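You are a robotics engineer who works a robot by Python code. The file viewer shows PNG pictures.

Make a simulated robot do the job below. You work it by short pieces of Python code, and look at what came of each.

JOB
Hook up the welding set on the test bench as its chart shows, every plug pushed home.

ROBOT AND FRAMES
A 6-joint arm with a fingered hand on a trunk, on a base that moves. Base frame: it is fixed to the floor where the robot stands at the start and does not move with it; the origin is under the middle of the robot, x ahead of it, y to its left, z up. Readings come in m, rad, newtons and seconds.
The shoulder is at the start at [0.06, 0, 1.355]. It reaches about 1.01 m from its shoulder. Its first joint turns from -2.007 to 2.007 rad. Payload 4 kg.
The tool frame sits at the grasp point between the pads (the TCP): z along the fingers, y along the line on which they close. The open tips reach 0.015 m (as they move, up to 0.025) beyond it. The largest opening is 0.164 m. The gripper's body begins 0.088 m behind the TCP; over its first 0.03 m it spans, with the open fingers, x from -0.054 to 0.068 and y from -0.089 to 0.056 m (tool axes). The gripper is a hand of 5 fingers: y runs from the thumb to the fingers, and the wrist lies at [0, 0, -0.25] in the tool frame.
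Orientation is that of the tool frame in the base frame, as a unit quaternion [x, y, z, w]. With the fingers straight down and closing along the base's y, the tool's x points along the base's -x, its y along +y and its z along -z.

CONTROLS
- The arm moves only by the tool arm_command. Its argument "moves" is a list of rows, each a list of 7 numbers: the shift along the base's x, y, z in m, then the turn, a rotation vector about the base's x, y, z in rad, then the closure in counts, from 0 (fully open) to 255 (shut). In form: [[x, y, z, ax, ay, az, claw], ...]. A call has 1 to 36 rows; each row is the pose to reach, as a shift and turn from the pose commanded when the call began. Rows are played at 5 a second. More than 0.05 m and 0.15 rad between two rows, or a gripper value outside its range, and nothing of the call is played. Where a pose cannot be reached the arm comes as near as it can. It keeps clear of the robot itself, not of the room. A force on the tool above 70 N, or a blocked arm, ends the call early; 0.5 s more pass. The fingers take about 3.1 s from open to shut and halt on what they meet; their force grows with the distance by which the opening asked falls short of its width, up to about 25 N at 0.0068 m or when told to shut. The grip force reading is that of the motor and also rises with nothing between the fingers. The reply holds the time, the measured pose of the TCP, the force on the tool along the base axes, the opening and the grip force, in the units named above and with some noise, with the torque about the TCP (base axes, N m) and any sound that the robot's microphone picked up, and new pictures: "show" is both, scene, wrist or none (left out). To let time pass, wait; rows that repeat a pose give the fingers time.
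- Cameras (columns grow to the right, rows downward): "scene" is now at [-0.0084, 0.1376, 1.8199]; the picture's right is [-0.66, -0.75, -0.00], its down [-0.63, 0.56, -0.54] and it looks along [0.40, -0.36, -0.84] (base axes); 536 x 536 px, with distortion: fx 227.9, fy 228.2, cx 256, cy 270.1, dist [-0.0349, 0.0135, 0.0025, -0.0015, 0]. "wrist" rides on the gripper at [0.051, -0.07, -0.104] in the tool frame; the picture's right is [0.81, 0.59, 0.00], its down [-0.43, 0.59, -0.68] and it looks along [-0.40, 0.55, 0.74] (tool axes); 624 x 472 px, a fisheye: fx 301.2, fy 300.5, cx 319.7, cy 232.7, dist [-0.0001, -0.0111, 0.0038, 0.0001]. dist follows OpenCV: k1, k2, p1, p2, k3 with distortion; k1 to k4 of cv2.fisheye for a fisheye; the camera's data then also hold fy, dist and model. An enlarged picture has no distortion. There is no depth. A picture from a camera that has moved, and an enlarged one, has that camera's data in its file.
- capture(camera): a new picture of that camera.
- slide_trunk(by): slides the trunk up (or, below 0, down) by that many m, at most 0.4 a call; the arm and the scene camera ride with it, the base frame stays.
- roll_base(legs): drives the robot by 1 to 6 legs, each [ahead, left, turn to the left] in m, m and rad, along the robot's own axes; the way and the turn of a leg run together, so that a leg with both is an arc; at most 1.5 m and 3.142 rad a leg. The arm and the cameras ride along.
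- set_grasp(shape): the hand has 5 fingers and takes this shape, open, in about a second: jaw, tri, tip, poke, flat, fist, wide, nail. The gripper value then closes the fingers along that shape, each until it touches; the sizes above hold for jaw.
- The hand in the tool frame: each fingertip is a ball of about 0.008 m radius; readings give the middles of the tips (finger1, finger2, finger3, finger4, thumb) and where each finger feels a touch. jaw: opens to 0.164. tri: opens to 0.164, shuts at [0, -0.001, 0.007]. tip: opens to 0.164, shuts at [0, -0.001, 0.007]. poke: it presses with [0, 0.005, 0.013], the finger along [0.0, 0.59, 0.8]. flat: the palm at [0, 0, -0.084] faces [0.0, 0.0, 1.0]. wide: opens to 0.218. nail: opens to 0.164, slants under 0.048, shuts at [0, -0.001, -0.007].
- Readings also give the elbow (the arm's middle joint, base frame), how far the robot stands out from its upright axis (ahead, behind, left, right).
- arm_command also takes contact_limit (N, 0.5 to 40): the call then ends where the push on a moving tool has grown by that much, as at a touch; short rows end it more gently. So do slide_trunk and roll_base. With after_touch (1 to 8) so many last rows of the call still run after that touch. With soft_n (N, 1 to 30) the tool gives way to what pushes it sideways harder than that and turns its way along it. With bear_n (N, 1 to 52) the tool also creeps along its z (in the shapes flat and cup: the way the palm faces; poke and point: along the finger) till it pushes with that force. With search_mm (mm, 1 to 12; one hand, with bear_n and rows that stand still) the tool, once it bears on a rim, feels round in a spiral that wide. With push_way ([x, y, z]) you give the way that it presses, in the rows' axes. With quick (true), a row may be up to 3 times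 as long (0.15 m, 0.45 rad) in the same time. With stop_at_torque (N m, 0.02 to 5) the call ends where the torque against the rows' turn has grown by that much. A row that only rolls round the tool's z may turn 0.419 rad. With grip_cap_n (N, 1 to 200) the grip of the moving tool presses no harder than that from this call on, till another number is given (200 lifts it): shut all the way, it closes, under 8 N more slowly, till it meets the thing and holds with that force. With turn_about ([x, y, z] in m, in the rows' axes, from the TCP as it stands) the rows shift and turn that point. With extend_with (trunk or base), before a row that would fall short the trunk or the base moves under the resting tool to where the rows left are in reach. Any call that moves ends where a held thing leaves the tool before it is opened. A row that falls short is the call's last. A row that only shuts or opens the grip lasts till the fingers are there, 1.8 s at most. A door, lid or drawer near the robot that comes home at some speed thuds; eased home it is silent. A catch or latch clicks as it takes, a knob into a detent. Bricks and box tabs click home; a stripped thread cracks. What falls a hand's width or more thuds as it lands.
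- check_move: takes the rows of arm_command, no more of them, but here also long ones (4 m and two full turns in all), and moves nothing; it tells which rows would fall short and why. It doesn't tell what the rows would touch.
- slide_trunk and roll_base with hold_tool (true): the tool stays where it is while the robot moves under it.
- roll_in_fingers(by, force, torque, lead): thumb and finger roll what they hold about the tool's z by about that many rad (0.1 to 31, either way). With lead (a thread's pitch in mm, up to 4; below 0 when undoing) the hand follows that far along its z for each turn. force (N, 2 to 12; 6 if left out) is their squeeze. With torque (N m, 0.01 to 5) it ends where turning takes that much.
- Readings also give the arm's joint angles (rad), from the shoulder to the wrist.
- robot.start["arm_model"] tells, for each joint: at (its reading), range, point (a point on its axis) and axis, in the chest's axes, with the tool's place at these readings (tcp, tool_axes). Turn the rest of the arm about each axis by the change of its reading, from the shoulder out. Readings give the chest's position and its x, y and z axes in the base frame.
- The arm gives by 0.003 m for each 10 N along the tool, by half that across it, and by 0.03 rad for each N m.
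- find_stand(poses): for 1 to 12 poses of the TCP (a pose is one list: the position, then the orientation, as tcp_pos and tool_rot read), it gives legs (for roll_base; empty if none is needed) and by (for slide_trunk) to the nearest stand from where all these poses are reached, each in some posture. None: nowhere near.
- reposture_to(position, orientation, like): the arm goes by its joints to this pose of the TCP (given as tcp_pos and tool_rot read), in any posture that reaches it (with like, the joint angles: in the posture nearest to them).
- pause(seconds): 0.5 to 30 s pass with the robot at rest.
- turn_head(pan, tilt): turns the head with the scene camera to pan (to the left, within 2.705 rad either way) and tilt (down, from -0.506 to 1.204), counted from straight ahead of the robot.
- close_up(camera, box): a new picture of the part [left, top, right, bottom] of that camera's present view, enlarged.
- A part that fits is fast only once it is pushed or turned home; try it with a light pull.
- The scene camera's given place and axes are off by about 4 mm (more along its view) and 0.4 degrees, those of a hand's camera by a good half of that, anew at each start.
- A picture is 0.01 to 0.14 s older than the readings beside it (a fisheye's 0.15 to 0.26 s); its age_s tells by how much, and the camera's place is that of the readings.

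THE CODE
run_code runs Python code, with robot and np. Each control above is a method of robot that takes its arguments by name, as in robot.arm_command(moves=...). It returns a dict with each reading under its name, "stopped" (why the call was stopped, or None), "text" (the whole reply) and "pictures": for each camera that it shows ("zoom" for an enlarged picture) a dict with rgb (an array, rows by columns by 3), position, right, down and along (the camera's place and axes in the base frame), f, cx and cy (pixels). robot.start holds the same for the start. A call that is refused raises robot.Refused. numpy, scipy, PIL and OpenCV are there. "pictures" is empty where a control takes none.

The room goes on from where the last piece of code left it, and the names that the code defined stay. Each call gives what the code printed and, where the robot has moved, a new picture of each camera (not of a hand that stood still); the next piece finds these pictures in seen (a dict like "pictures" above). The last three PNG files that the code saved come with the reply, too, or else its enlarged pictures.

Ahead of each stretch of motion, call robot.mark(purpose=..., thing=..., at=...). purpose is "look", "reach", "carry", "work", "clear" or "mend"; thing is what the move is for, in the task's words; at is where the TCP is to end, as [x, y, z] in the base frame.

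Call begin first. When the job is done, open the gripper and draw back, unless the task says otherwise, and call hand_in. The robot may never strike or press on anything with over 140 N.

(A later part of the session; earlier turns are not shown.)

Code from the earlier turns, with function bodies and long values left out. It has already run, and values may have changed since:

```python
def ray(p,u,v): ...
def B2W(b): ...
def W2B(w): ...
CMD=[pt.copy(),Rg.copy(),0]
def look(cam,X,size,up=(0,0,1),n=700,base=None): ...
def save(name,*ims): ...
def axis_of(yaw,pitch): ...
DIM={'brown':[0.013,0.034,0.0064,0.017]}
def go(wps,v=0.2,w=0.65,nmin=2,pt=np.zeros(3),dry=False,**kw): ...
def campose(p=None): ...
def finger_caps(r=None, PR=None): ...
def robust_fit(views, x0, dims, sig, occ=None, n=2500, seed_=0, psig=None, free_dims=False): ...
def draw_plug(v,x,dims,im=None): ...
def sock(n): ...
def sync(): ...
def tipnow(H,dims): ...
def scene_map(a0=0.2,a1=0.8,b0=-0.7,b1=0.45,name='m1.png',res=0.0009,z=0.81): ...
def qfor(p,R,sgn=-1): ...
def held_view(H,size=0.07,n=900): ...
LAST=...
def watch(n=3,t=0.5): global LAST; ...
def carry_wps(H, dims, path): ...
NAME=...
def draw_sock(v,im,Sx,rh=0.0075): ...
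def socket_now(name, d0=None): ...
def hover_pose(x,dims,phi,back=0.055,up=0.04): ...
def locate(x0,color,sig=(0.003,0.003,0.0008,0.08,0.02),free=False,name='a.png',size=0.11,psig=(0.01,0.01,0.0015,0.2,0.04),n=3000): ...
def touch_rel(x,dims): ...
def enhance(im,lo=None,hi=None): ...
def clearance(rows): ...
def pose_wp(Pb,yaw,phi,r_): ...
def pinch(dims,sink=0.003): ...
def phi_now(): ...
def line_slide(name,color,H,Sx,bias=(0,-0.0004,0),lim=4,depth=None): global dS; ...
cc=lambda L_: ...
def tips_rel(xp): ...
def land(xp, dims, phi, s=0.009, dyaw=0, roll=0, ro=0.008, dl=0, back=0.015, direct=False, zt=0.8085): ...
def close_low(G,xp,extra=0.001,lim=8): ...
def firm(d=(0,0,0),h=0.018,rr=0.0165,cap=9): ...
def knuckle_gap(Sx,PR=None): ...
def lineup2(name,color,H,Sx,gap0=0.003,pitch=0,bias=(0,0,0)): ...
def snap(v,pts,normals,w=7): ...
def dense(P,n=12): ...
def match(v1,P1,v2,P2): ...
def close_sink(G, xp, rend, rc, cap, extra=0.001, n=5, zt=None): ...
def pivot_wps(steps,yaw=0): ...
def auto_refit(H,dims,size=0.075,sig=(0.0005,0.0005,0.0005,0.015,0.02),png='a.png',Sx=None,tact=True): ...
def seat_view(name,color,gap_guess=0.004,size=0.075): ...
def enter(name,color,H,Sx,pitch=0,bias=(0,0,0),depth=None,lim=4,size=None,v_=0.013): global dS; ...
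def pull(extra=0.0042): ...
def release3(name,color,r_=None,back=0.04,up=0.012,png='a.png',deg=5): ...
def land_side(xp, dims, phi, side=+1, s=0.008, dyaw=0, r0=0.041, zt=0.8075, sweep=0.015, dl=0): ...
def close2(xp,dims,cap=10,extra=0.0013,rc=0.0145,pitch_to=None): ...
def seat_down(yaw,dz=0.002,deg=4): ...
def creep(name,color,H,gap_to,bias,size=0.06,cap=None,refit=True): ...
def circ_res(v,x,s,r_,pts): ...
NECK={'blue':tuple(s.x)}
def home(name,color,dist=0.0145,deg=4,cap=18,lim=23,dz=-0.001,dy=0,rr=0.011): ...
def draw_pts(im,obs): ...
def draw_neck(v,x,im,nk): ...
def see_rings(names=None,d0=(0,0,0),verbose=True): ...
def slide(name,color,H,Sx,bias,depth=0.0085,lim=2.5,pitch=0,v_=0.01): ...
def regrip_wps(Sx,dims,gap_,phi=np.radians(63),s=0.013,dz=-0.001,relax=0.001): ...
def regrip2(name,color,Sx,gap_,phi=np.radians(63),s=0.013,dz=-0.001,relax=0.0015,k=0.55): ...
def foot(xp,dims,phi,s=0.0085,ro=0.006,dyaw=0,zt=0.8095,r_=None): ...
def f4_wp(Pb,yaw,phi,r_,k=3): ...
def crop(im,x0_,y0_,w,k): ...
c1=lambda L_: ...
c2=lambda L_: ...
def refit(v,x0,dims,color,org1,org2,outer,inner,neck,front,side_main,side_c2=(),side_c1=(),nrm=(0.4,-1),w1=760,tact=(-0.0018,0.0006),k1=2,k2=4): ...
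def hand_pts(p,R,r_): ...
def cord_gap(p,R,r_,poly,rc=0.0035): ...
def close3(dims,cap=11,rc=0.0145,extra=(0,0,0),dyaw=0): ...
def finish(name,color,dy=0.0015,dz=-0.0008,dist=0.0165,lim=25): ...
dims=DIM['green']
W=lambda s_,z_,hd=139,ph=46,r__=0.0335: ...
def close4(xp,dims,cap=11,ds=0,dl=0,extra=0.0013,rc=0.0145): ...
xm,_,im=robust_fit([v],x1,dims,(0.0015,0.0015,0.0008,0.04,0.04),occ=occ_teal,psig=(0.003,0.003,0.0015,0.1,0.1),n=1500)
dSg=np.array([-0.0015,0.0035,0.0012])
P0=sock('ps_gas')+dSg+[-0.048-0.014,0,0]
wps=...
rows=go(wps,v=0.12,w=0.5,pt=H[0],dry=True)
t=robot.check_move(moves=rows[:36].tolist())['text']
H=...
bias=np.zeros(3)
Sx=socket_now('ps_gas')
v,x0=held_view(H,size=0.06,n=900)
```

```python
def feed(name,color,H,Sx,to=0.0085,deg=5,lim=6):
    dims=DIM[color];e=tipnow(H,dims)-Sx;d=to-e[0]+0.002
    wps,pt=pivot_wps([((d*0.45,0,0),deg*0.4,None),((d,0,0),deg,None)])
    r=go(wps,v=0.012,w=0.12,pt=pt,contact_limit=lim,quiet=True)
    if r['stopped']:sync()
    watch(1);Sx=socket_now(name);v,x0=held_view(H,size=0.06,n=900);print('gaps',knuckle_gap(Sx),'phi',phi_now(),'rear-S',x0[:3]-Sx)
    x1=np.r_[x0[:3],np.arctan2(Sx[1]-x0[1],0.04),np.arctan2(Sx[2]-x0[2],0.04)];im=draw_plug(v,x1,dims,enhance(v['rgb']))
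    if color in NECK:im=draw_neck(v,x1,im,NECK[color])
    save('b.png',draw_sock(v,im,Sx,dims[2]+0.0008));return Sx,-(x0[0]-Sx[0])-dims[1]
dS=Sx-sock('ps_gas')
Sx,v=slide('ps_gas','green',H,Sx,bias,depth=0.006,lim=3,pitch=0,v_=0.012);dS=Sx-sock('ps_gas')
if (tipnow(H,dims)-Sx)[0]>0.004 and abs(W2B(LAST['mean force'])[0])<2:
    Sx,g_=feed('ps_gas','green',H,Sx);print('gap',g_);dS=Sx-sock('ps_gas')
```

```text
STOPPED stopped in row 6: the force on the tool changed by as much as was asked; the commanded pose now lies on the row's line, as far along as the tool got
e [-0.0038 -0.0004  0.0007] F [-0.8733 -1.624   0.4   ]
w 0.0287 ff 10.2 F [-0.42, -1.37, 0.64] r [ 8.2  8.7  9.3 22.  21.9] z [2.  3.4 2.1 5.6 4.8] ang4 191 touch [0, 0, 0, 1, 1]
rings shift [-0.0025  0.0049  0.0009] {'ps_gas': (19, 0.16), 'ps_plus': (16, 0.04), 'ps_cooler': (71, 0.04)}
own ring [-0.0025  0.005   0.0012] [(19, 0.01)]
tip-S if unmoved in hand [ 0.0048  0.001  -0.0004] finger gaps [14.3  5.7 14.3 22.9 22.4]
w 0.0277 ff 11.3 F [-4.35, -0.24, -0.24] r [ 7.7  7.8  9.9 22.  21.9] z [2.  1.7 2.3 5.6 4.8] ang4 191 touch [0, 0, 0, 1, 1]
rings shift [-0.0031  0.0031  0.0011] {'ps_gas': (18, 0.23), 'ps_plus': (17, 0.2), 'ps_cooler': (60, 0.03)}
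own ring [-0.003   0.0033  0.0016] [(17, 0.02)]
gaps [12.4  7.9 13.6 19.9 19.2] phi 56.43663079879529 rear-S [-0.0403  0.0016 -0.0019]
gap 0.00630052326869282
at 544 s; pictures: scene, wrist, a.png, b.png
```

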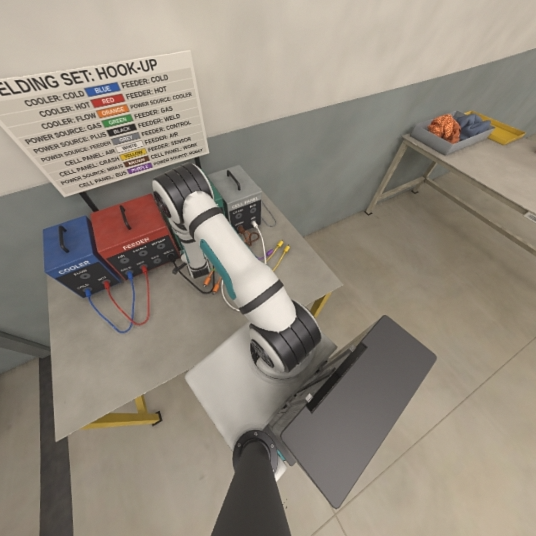

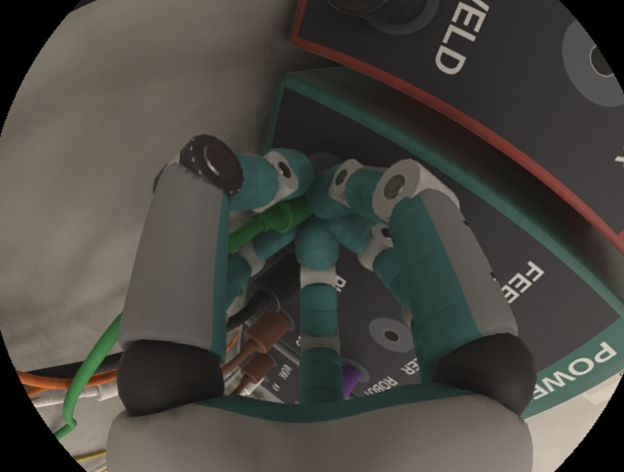

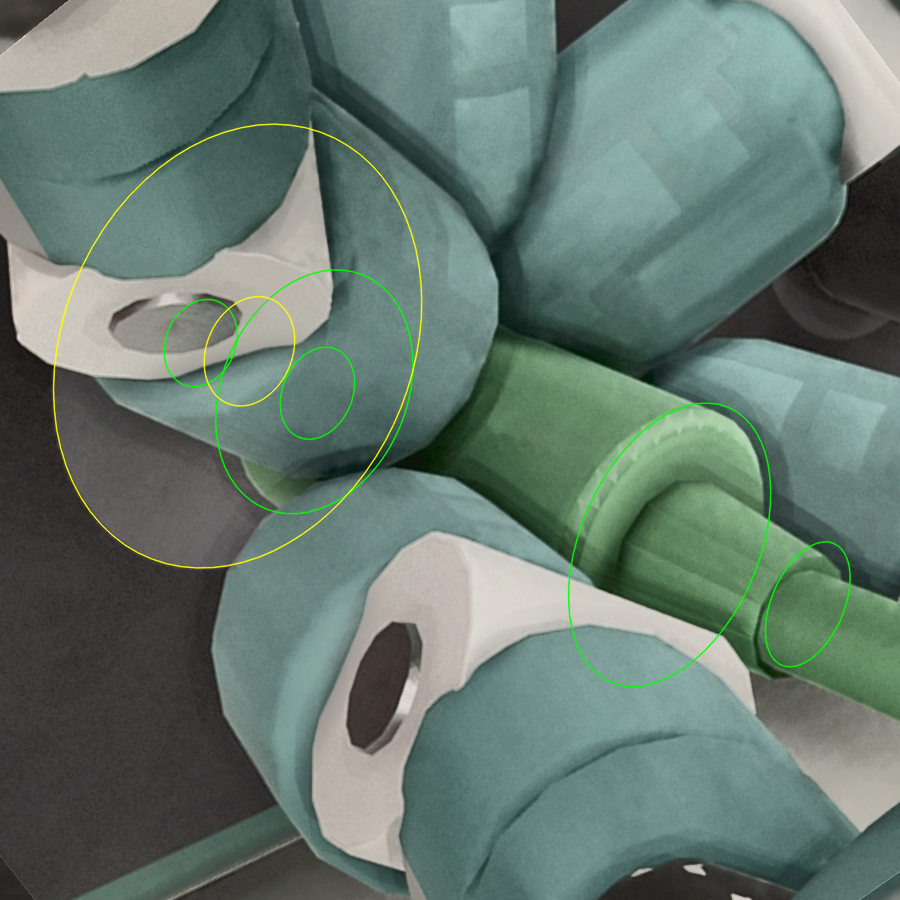

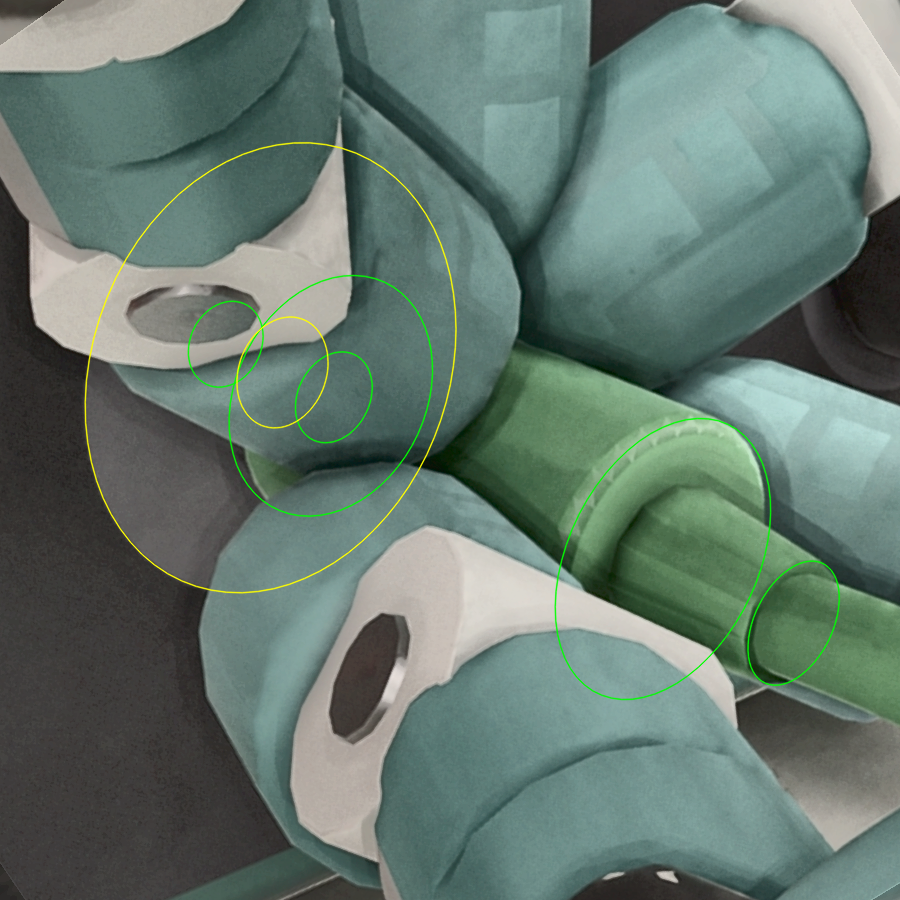

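```python
regrip2('ps_gas','green',Sx,g_,relax=0.003,dz=-0.001)
```

```text
w 0.0215 ff 25.2 F [0.87, -1.62, 4.86] r [ 9.1 12.4 13.8 17.7 15.3] z [1.4 6.8 3.4 5.8 4.5] ang4 194 touch [1, 1, 1, 1, 1]
tips (s,l,u) [[14.5, 7.5, 7.4], [23.8, -0.4, 13.5], [17.2, -14.2, 8.0], [11.1, -12.7, -9.0], [10.3, 7.4, -7.7]]
touch (s,l,u) [[15.5, 2.7, 6.2], [25.8, -2.2, 7.5], [16.4, -10.6, 6.0], [10.9, -10.6, -6.2], [11.0, 3.2, -5.1]]
at 548 s; pictures: scene, wrist, a.png
```

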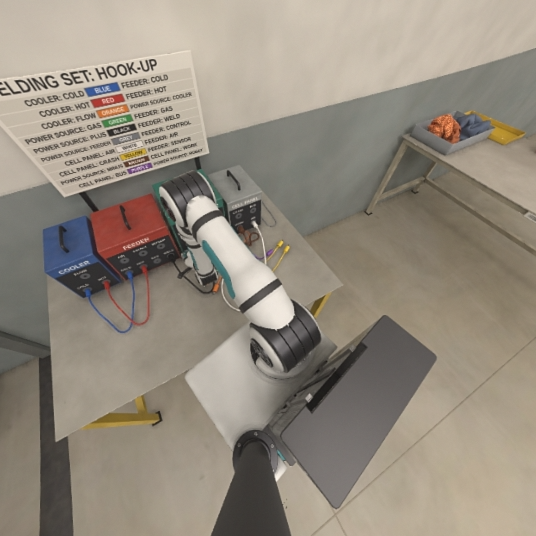

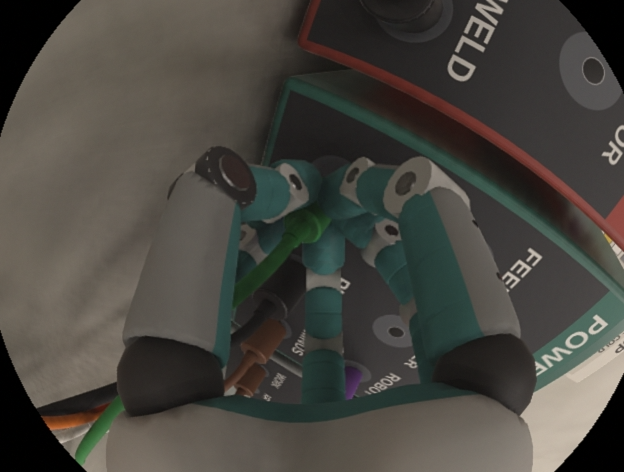

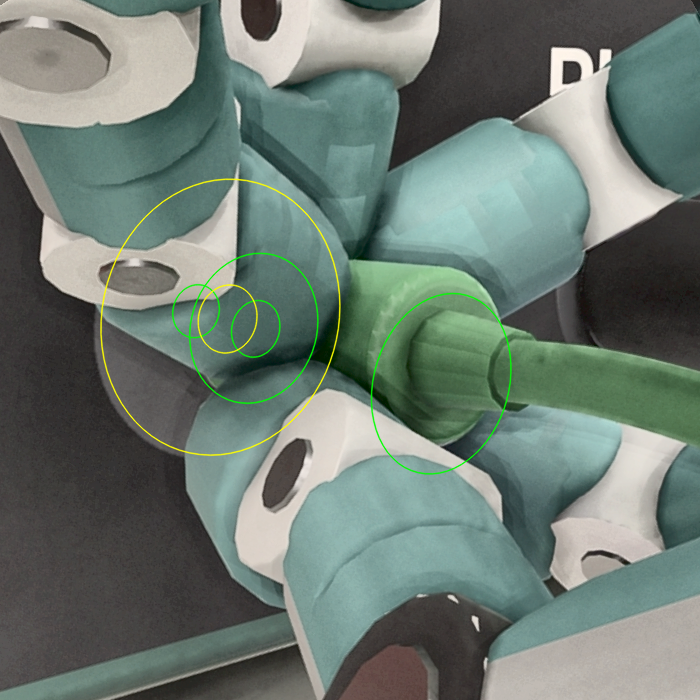

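```python
out=finish('ps_gas','green',dy=0.001,dz=-0.0008,dist=0.016)
L=scene_map(0.2,0.8,-0.7,0.45)
```

```text
>> heard: snap
push F [-15.7435  -1.4971  10.9   ] advanced [ 0.0082 -0.0003  0.0014] snap
pull F [ 2.1243 -3.63    6.    ]
w 0.0509 ff 0.2 F [0.18, 0.23, 0.13] r [32.9 33.2 31.6 32.5 33.2] z [6.2 6.7 5.1 6.1 7.2] ang4 197 touch []
rings shift [-0.0024  0.0021  0.0011] {'f_sensor': (72, 0.06), 'ps_gas': (40, 0.08), 'ps_plus': (30, 0.17), 'ps_cooler': (72, 0.1)}
n 37 med err mm 0.00
ps_gas green front of body minus socket [-0.0004  0.0001 -0.0002] angles [-0.3519  1.4693]
at 554 s; pictures: scene, wrist, a.png, m1.png
```

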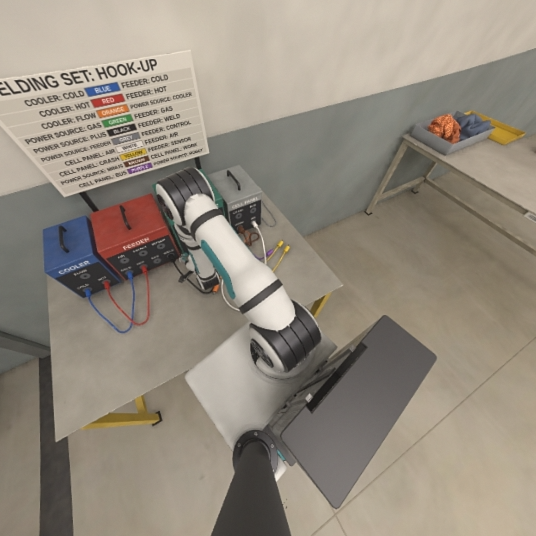

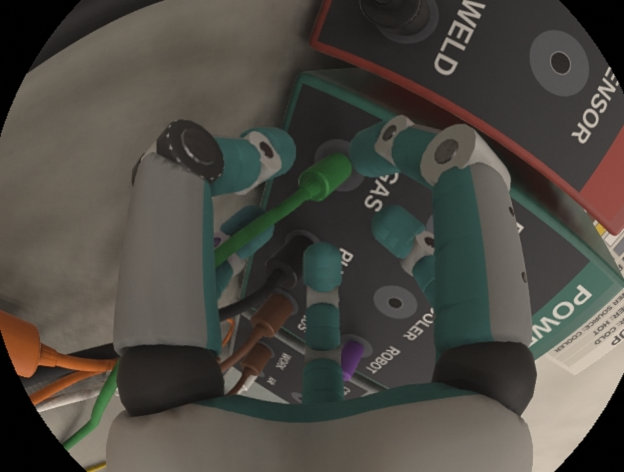

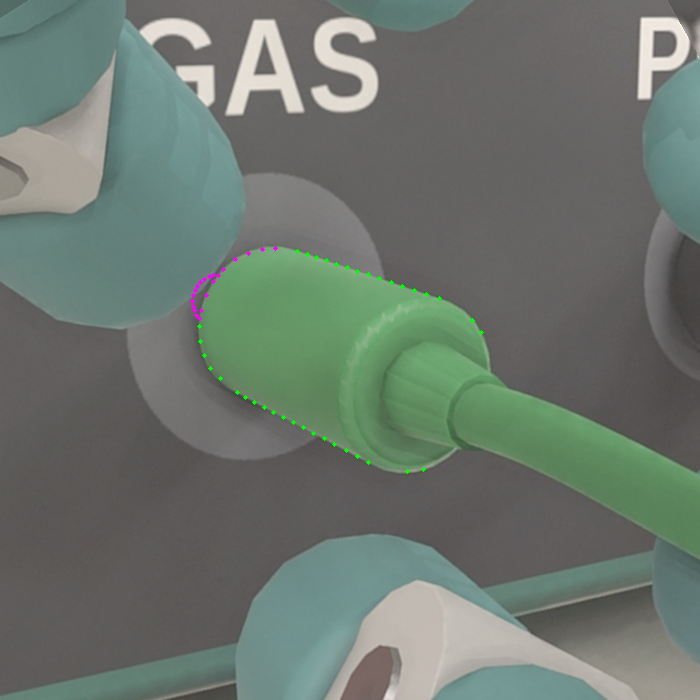

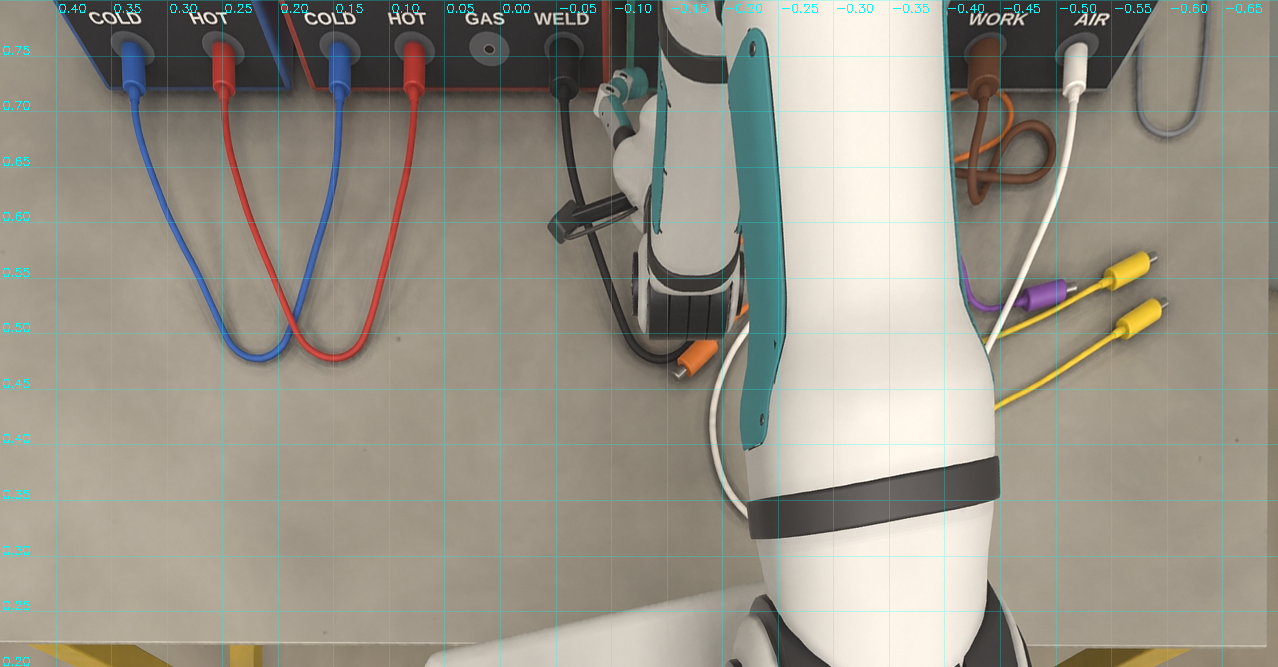

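```python
sync()
wps=[pose_wp([0.618,-0.16,0.893],8,54,0.034),pose_wp([0.53,-0.20,0.925],60,48,0.034),pose_wp([0.425,-0.30,0.885],122,47,0.034)]
rows=go(wps,dry=True);print(clearance(rows).min(0))
robot.mark(purpose='reach',thing='second green plug',at=pose_wp([0.33,-0.29,0.81],135,47,0.033)[0].tolist())
go(wps,v=0.2,w=0.65,quiet=True,grip_cap_n=200);watch(1)
L=scene_map(0.20,0.70,-0.5,-0.05,res=0.0005)
v=look('wrist',B2W([0.35,-0.30,0.81]),0.26,n=900);save('a.png',enhance(v['rgb']))
```

```text
rows 18 maxerr 7.757024854173938e-06 margins [1.2748 0.9715 0.2495 0.1472 0.2269 1.9758] min|q6| 0.7774755901137762 end [ 0.6799  0.8866  1.8426 -2.7151 -1.1868  0.8531]
[0.0394 0.029 ]
w 0.0513 ff 0.0 F [0.0, -0.09, -0.22] r [33.5 33.2 33.9 34.  33.2] z [6.2 6.7 5.9 6.5 7.2] ang4 198 touch []
at 559 s; pictures: scene, wrist, m1.png, a.png
```

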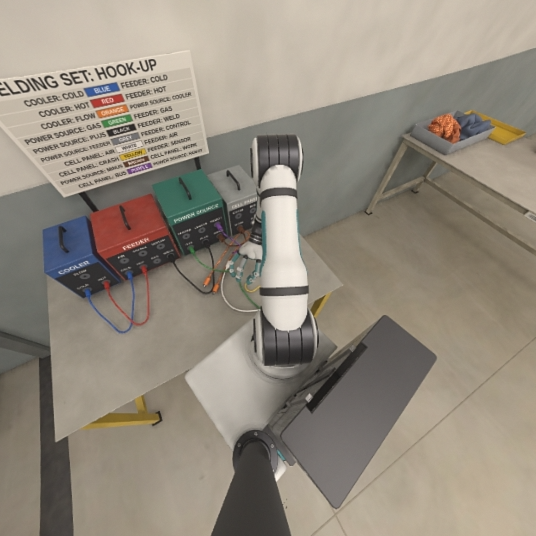

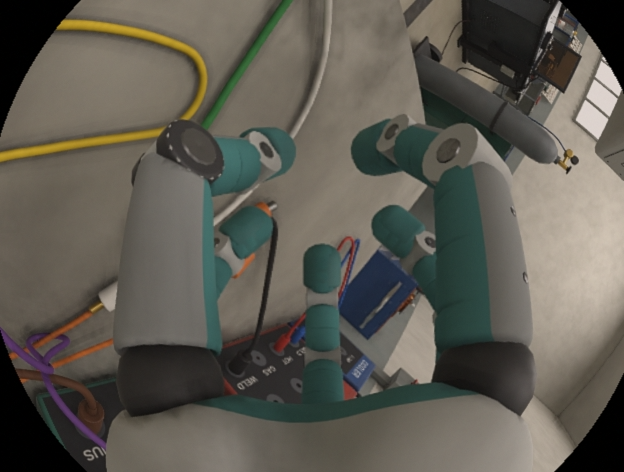

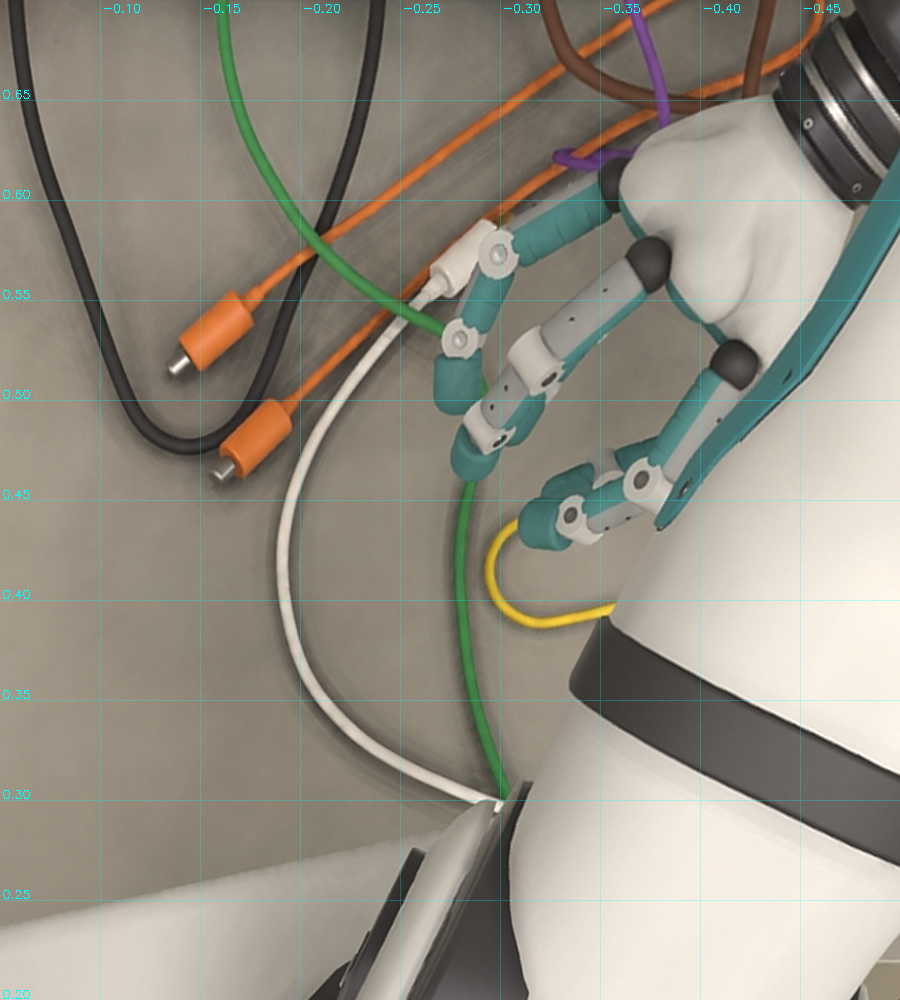

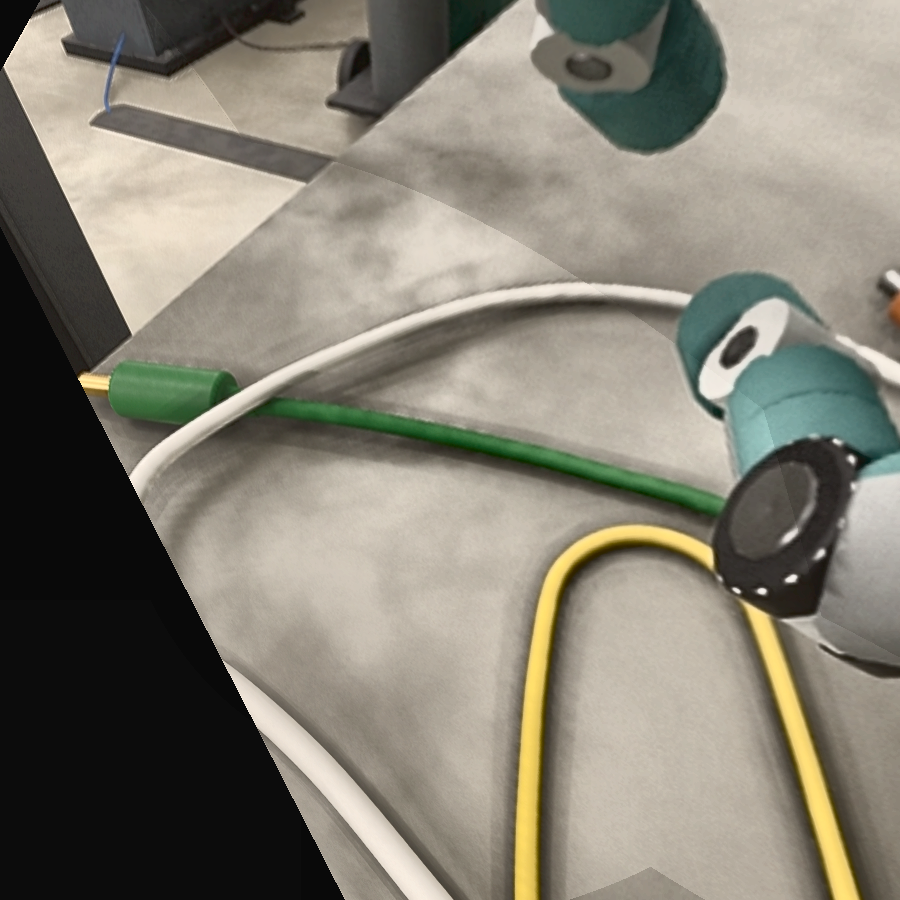

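```python
o,d=ray(v,225,392);Rr_=W2B(o+d*(0.809-o[2])/d[2]);o,d=ray(v,115,388);Fr_=W2B(o+d*(0.809-o[2])/d[2]);print(Rr_,Fr_,np.degrees(np.arctan2(*(Fr_-Rr_)[1::-1])))
x0=np.r_[Rr_,np.arctan2(*(Fr_-Rr_)[1::-1]),0]
xg,vg=locate(x0,'green',sig=(0.003,0.003,0.0005,0.08,0.02),size=0.09)
for (uu,vv_) in[(135,480),(180,440),(240,402),(330,355),(430,315),(550,290),(680,298),(230,672),(330,775),(430,895)]:
    o,d=ray(v,uu,vv_);print([W2B(o+d*(z_-o[2])/d[2]).round(3).tolist() for z_ in(0.805,0.815)])
for Pb,hd in[((0.25,-0.365,0.85),100),((0.25,-0.35,0.813),100),((0.245,-0.28,0.813),105),((0.27,-0.2,0.813),110),((0.31,-0.15,0.813),112)]:
    p,R,_=f4_wp(Pb,hd,38,0.035);print(Pb,hd,qfor(p,R,-1))
```

```text
[ 0.2762 -0.308   0.809 ] [ 0.2438 -0.3212  0.809 ] -157.77354870782386
Traceback (most recent call last):
  File "code292", line 3, in <module>
    xg,vg=locate(x0,'green',sig=(0.003,0.003,0.0005,0.08,0.02),size=0.09)
          ~~~~~~^^^^^^^^^^^^^^^^^^^^^^^^^^^^^^^^^^^^^^^^^^^^^^^^^^^^^^^^^
  File "code79", line 3, in locate
    v=look('wrist',B2W(x0[:3])+0.015*axis_of(*x0[3:]),size,n=800);v['tool']=campose();v['caps']=finger_caps()
  File "code15", line 9, in look
    z=zoom(cam,box)
  File "code2", line 6, in zoom
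    r=robot.close_up(camera=cam,box=box); p=r['pictures']['zoom']
Refused: the box must be [left, top, right, bottom]
at 559 s; pictures: none, as the robot has not moved
```

```python
v['tool']=campose();v['caps']=finger_caps();x0[3]%=2*np.pi
xg,_,ims=robust_fit([v],x0,dims,(0.002,0.002,0.0003,0.06,0.01),n=1500,psig=(0.01,0.01,0.0005,0.2,0.02));print(xg[:3],np.degrees(xg[3:]));save('a.png',crop(ims[0],40,250,300,2))
for (uu,vv_) in[(135,480),(180,440),(240,402),(330,355),(430,315),(550,290),(680,298),(230,672),(330,775),(430,895)]:
    o,d=ray(v,uu,vv_);print([W2B(o+d*(z_-o[2])/d[2]).round(3).tolist() for z_ in(0.805,0.815)])
for Pb,hd in[((0.25,-0.365,0.85),100),((0.25,-0.35,0.813),100),((0.245,-0.28,0.813),105),((0.27,-0.2,0.813),110),((0.31,-0.15,0.813),112)]:
    p,R,_=f4_wp(Pb,hd,38,0.035);print(Pb,hd,qfor(p,R,-1))
```

```text
n 67 med err mm 0.04
[ 0.2782 -0.3105  0.8085] [194.9989  -0.7849]
[[0.271, -0.345, 0.805], [0.279, -0.349, 0.815]]
[[0.273, -0.327, 0.805], [0.281, -0.333, 0.815]]
[[0.28, -0.307, 0.805], [0.288, -0.313, 0.815]]
[[0.294, -0.276, 0.805], [0.301, -0.285, 0.815]]
[[0.316, -0.244, 0.805], [0.321, -0.254, 0.815]]
[[0.35, -0.212, 0.805], [0.353, -0.225, 0.815]]
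[[0.394, -0.197, 0.805], [0.395, -0.21, 0.815]]
[[0.33, -0.379, 0.805], [0.334, -0.381, 0.815]]
[[0.363, -0.389, 0.805], [0.365, -0.39, 0.815]]
[[0.392, -0.399, 0.805], [0.393, -0.4, 0.815]]
(0.25, -0.365, 0.85) 100 [ 1.2135  0.7666  2.3224 -2.7638 -0.7123  0.6566]
(0.25, -0.35, 0.813) 100 [ 1.1878  0.8828  2.2977 -2.6918 -0.6283  0.5975]
(0.245, -0.28, 0.813) 105 [ 1.0176  0.8836  2.422  -2.4979 -0.5255  0.4652]
(0.27, -0.2, 0.813) 110 [ 0.6787  0.8894  2.4656 -2.1335 -0.5268  0.3297]
(0.31, -0.15, 0.813) 112 [ 0.4388  0.8814  2.4075 -1.9965 -0.5903  0.406 ]
at 559 s; pictures: a.png
```

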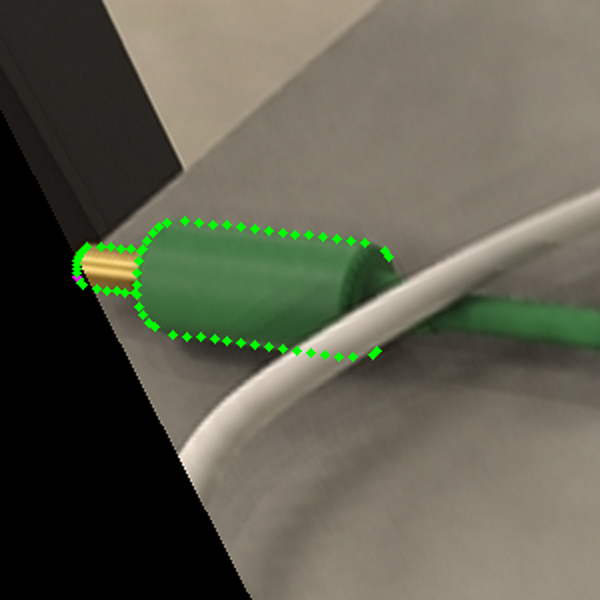

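```python
sync();r_=0.035;t4=np.array([r_*np.cos(np.radians(198)),r_*np.sin(np.radians(198)),0.007]);print(W2B(CMD[0]+CMD[1]@t4))
w1=[f4_wp((0.30,-0.345,0.868),103,40,r_),f4_wp((0.257,-0.352,0.838),100,38,r_),f4_wp((0.2555,-0.345,0.8135),100,38,r_)]
w2=[f4_wp((0.2535,-0.2965,0.813),103,38,r_),f4_wp((0.2565,-0.2575,0.813),106,38,r_),f4_wp((0.264,-0.223,0.813),109,38,r_),f4_wp((0.275,-0.195,0.813),111,38,r_),f4_wp((0.285,-0.178,0.813),112,38,r_)]
rows=go(w1+w2,v=0.12,w=0.5,pt=t4,dry=True);print(clearance(rows).min(0));print(robot.check_move(moves=rows[:36].tolist())['text'][:300])
```

```text
[ 0.4467 -0.2882  0.8853]
rows 19 maxerr 6.352994859626838e-06 margins [0.782  1.0562 0.108  0.1413 0.2409 2.1491] min|q6| 0.5195143326454951 end [ 0.5654  0.8858  2.4451 -2.0779 -0.5525  0.3545]
[0.0015 0.1399]
every row is in reach
fingertips at the last pose, as now bent (base frame): [[0.182, -0.213, 0.838], [0.211, -0.19, 0.851], [0.245, -0.203, 0.838], [0.238, -0.233, 0.814], [0.199, -0.24, 0.814]]
at 559 s; pictures: scene, wrist
```

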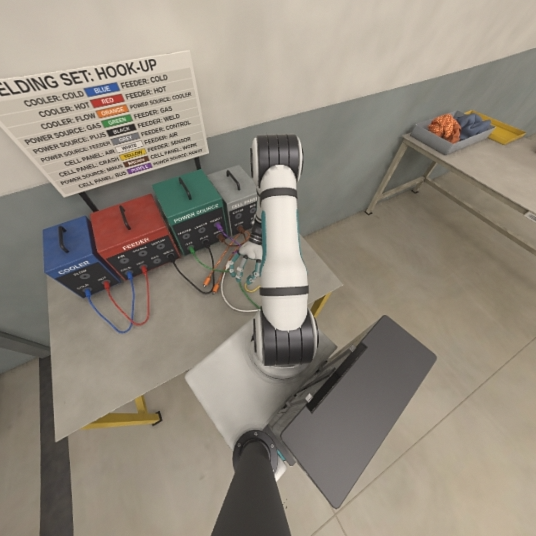

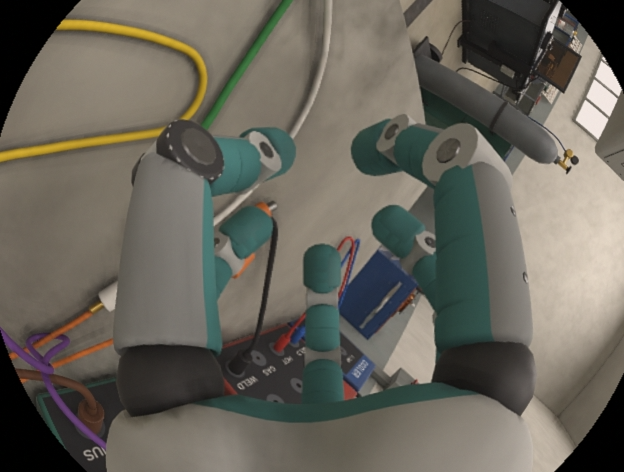

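```python
robot.mark(purpose='reach',thing='second green plug: swing it round into reach',at=w2[-1][0].tolist())
go(w1,v=0.13,w=0.5,pt=t4,quiet=True,grip_cap_n=4);watch(1)
xg,vg=locate(xg,'green',sig=(0.003,0.003,0.0005,0.08,0.02),size=0.12);touch_rel(xg,dims)
```

```text
w 0.0542 ff 0.1 F [0.01, 0.3, 0.03] r [35.  34.2 34.9 34.9 35.1] z [5.6 6.8 6.  7.4 6.3] ang4 199 touch []
n 76 med err mm 0.05
green [ 0.2779 -0.3086  0.8104] [196.274    0.5326] [0.009  0.034  0.0034 0.014 ]
tips (s,l,u) [[81.7, -9.9, 28.6], [46.3, -24.7, 42.0], [15.7, -2.0, 28.1], [32.2, 26.2, 2.8], [72.0, 22.5, 3.3]]
touch (s,l,u) []
at 562 s; pictures: scene, wrist, a.png
```

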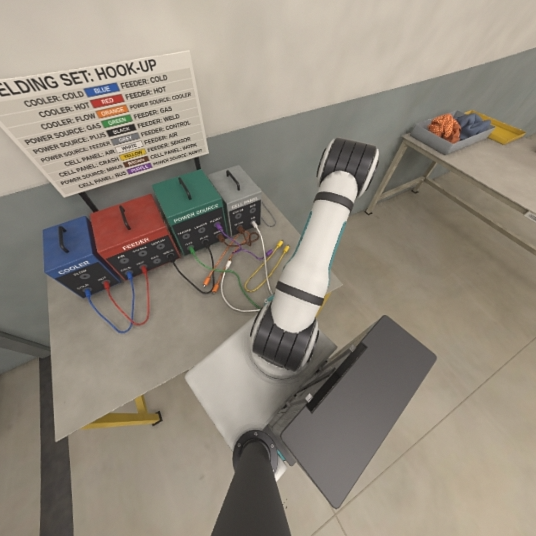

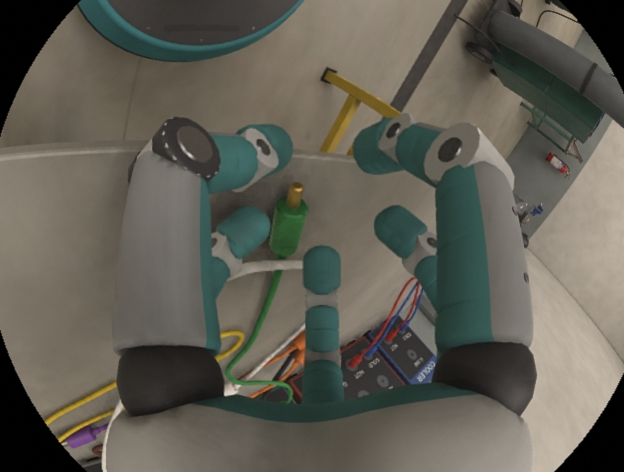

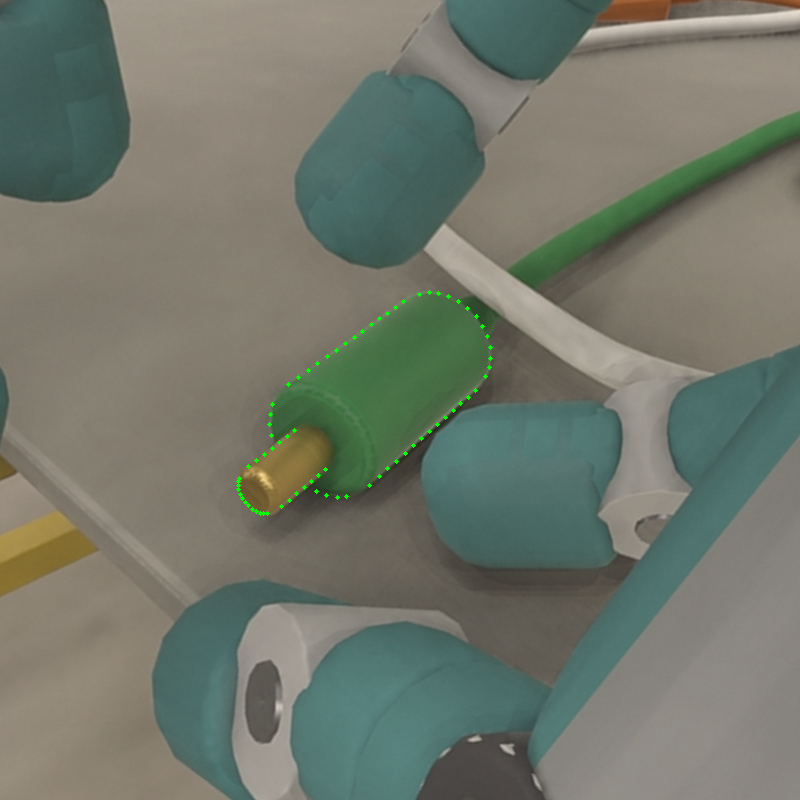

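```python
sync()
w2=[f4_wp((0.264,-0.331,0.813),101,38,r_),f4_wp((0.263,-0.296,0.813),103,38,r_),f4_wp((0.266,-0.256,0.813),106,38,r_)]
go(w2,v=0.06,w=0.4,pt=t4,quiet=True);watch(1)
x1=np.r_[0.283,-0.243,0.809,np.radians(162),0]
xg,vg=locate(x1,'green',sig=(0.006,0.006,0.0005,0.15,0.02),psig=(0.02,0.02,0.0015,0.3,0.04),size=0.12,n=5000);touch_rel(xg,dims)
L=scene_map(0.20,0.70,-0.5,-0.05,res=0.0006)
```

```text
w 0.0542 ff 0.2 F [-0.34, 0.12, -0.54] r [35.  34.2 34.9 34.9 35.1] z [5.6 6.8 6.  7.4 6.3] ang4 199 touch []
n 55 med err mm 0.06
green [ 0.2979 -0.2465  0.8097] [171.3599   1.2015] [0.009  0.034  0.0034 0.014 ]
tips (s,l,u) [[92.8, 10.3, 27.5], [70.5, -20.8, 41.0], [32.2, -17.1, 27.9], [31.3, 15.8, 2.9], [67.3, 33.3, 2.9]]
touch (s,l,u) []
at 565 s; pictures: scene, wrist, a.png, m1.png
```

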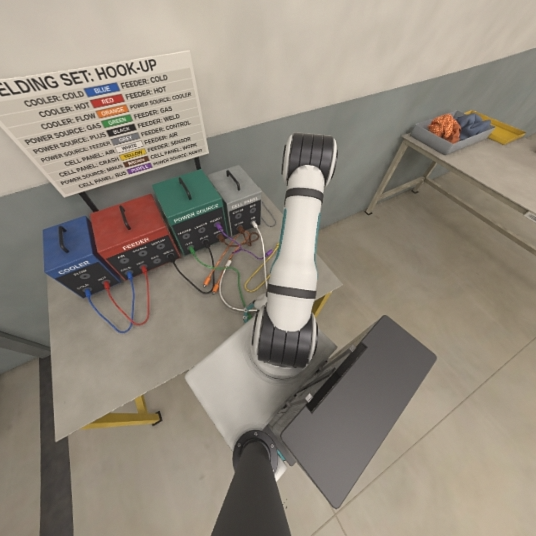

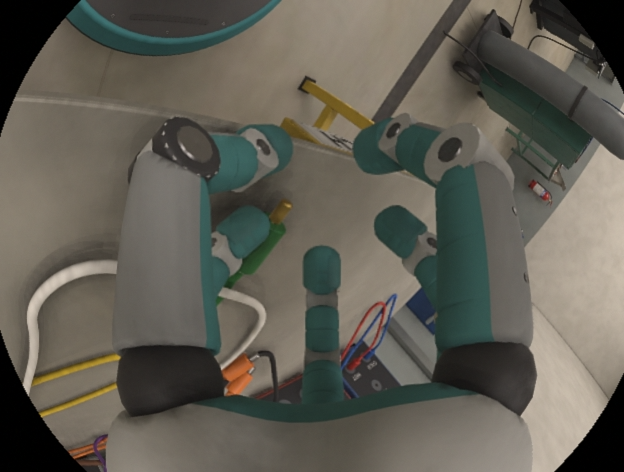

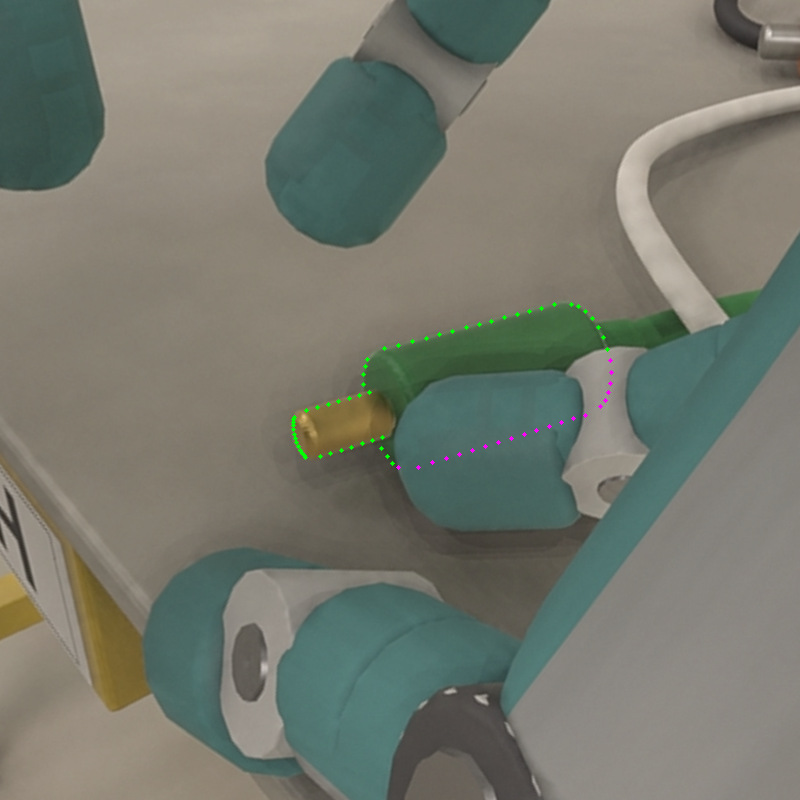

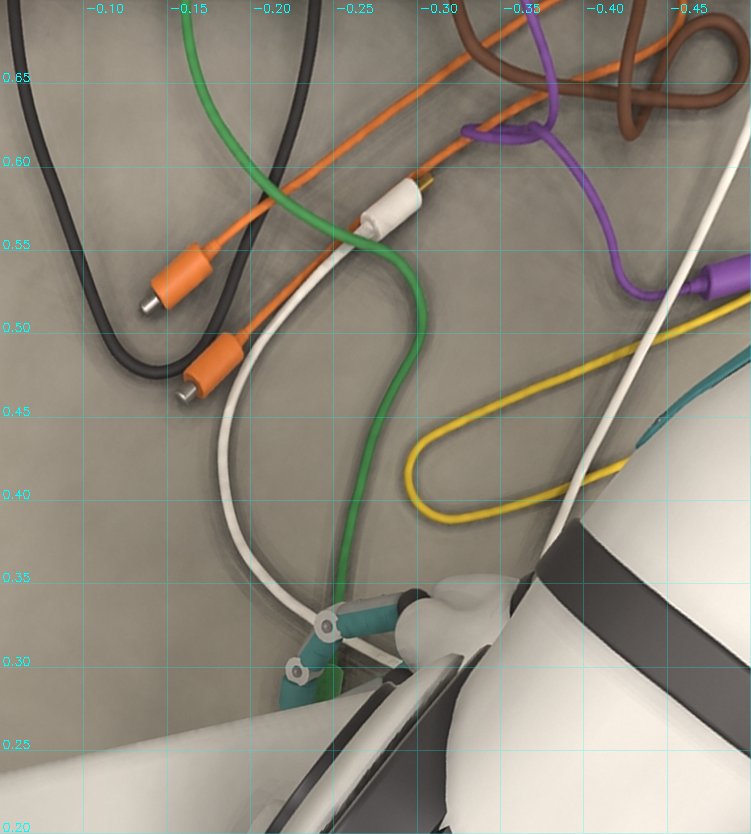

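```python
sync()
w2=[f4_wp((0.282,-0.243,0.813),107,38,r_),f4_wp((0.301,-0.206,0.813),108,38,r_),f4_wp((0.323,-0.174,0.813),108,38,r_),f4_wp((0.351,-0.143,0.813),106,38,r_)]
go(w2,v=0.06,w=0.4,pt=t4,quiet=True);watch(1)
L=scene_map(0.20,0.70,-0.5,0.0,res=0.0006)
v=look('wrist',B2W([0.37,-0.14,0.81]),0.13,n=800);save('a.png',enhance(v['rgb']))
```

```text
w 0.0542 ff 0.1 F [-0.46, 0.25, 0.11] r [35.  34.2 34.9 34.9 35.1] z [5.6 6.8 6.  7.4 6.3] ang4 199 touch []
at 569 s; pictures: scene, wrist, m1.png, a.png
```

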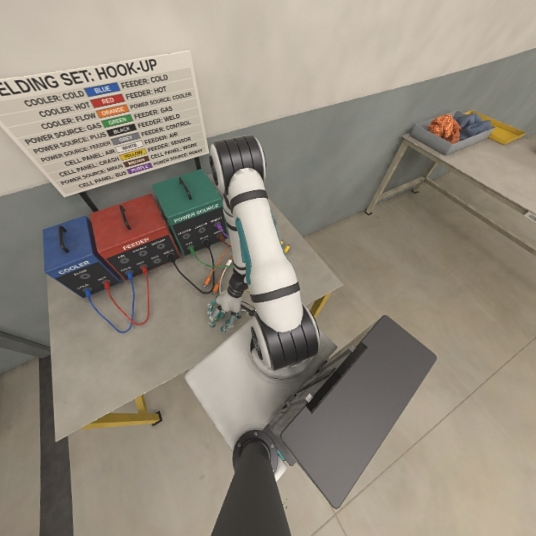

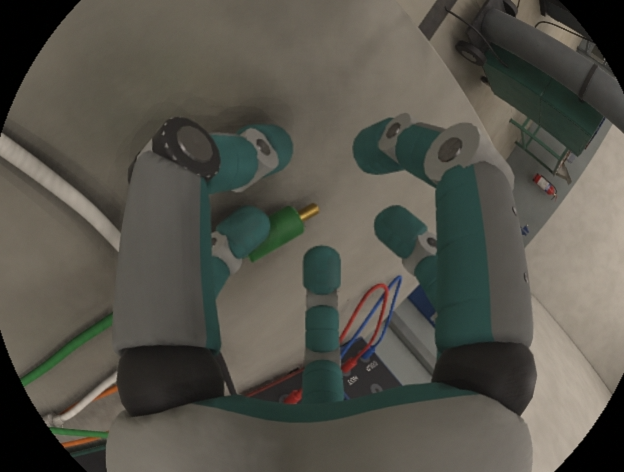

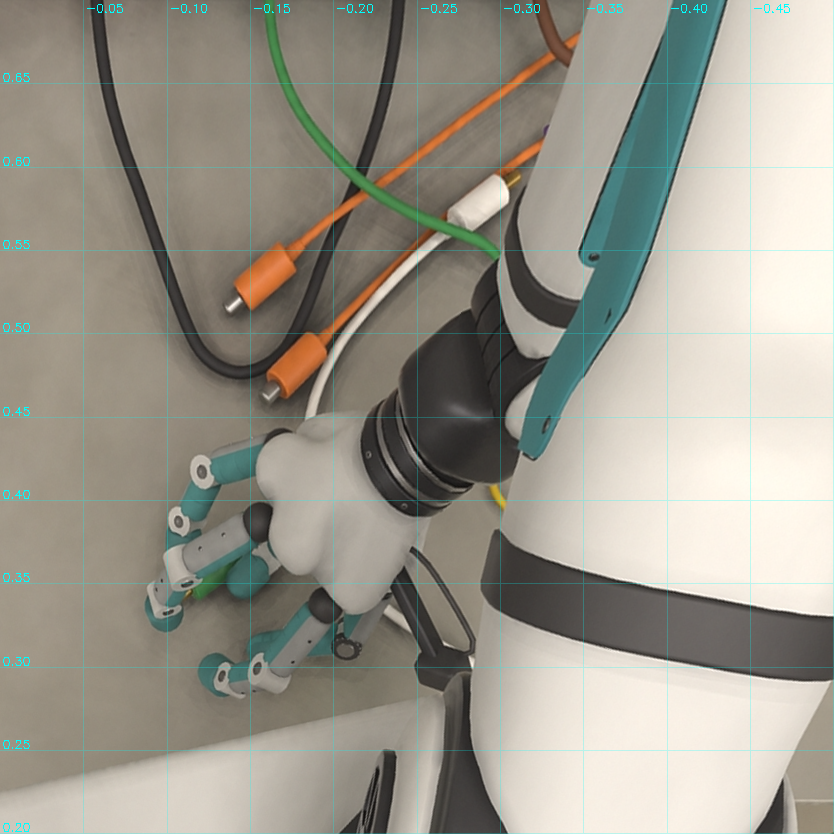

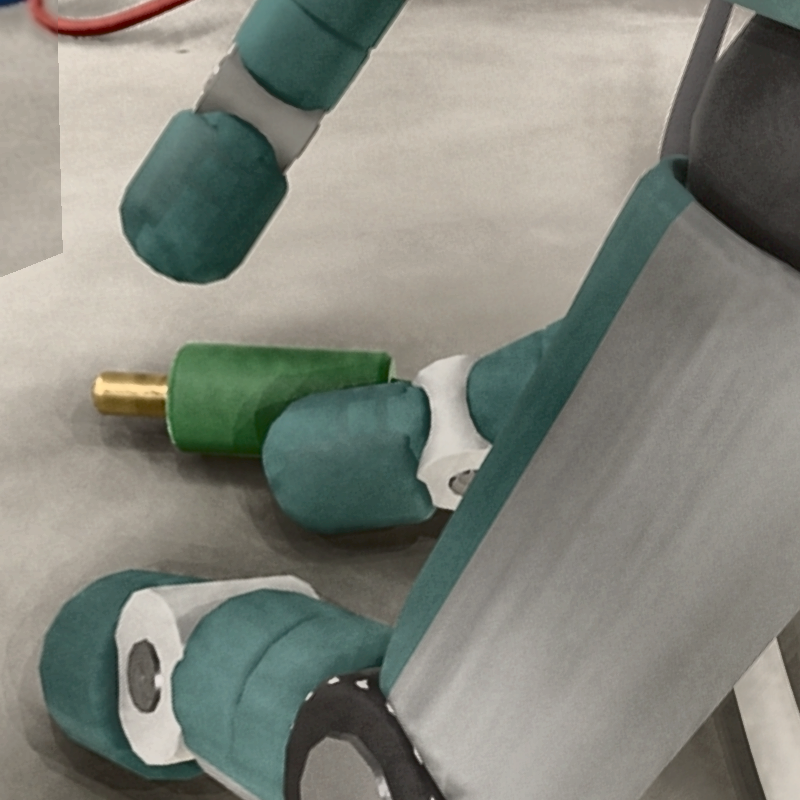

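```python
xg,vg=locate(np.r_[0.374,-0.14,0.809,np.radians(130),0],'green',sig=(0.004,0.004,0.0005,0.1,0.02),size=0.1,name='b.png')
phi=np.radians(46);hp=hover_pose(xg,dims,phi,back=0.035,up=0.035);sync()
wps=[f4_wp((0.351,-0.149,0.834),108,40,r_),hp]
robot.mark(purpose='reach',thing='second green plug',at=(hp[0]+0.035*axis_of(xg[3],0)+[0,0,-0.035]).tolist())
go(wps,v=0.08,w=0.5,quiet=True);watch(1)
xp,v=locate(xg,'green',sig=(0.006,0.006,0.0005,0.12,0.02),psig=(0.02,0.02,0.0015,0.3,0.04),size=0.13,n=5000)
L=scene_map(0.20,0.70,-0.5,0.0,res=0.0006)
```

```text
n 62 med err mm 0.04
green [ 0.3671 -0.14    0.81  ] [127.3562  -0.2772] [0.009  0.034  0.0034 0.014 ]
w 0.0542 ff 0.1 F [0.02, 0.45, 0.23] r [35.  34.2 34.9 34.9 35.1] z [5.6 6.8 6.  7.4 6.3] ang4 199 touch []
n 46 med err mm 0.04
green [ 0.3671 -0.1414  0.81  ] [128.3895  -0.186 ] [0.009  0.034  0.0034 0.014 ]
at 571 s; pictures: scene, wrist, b.png, a.png, m1.png
```

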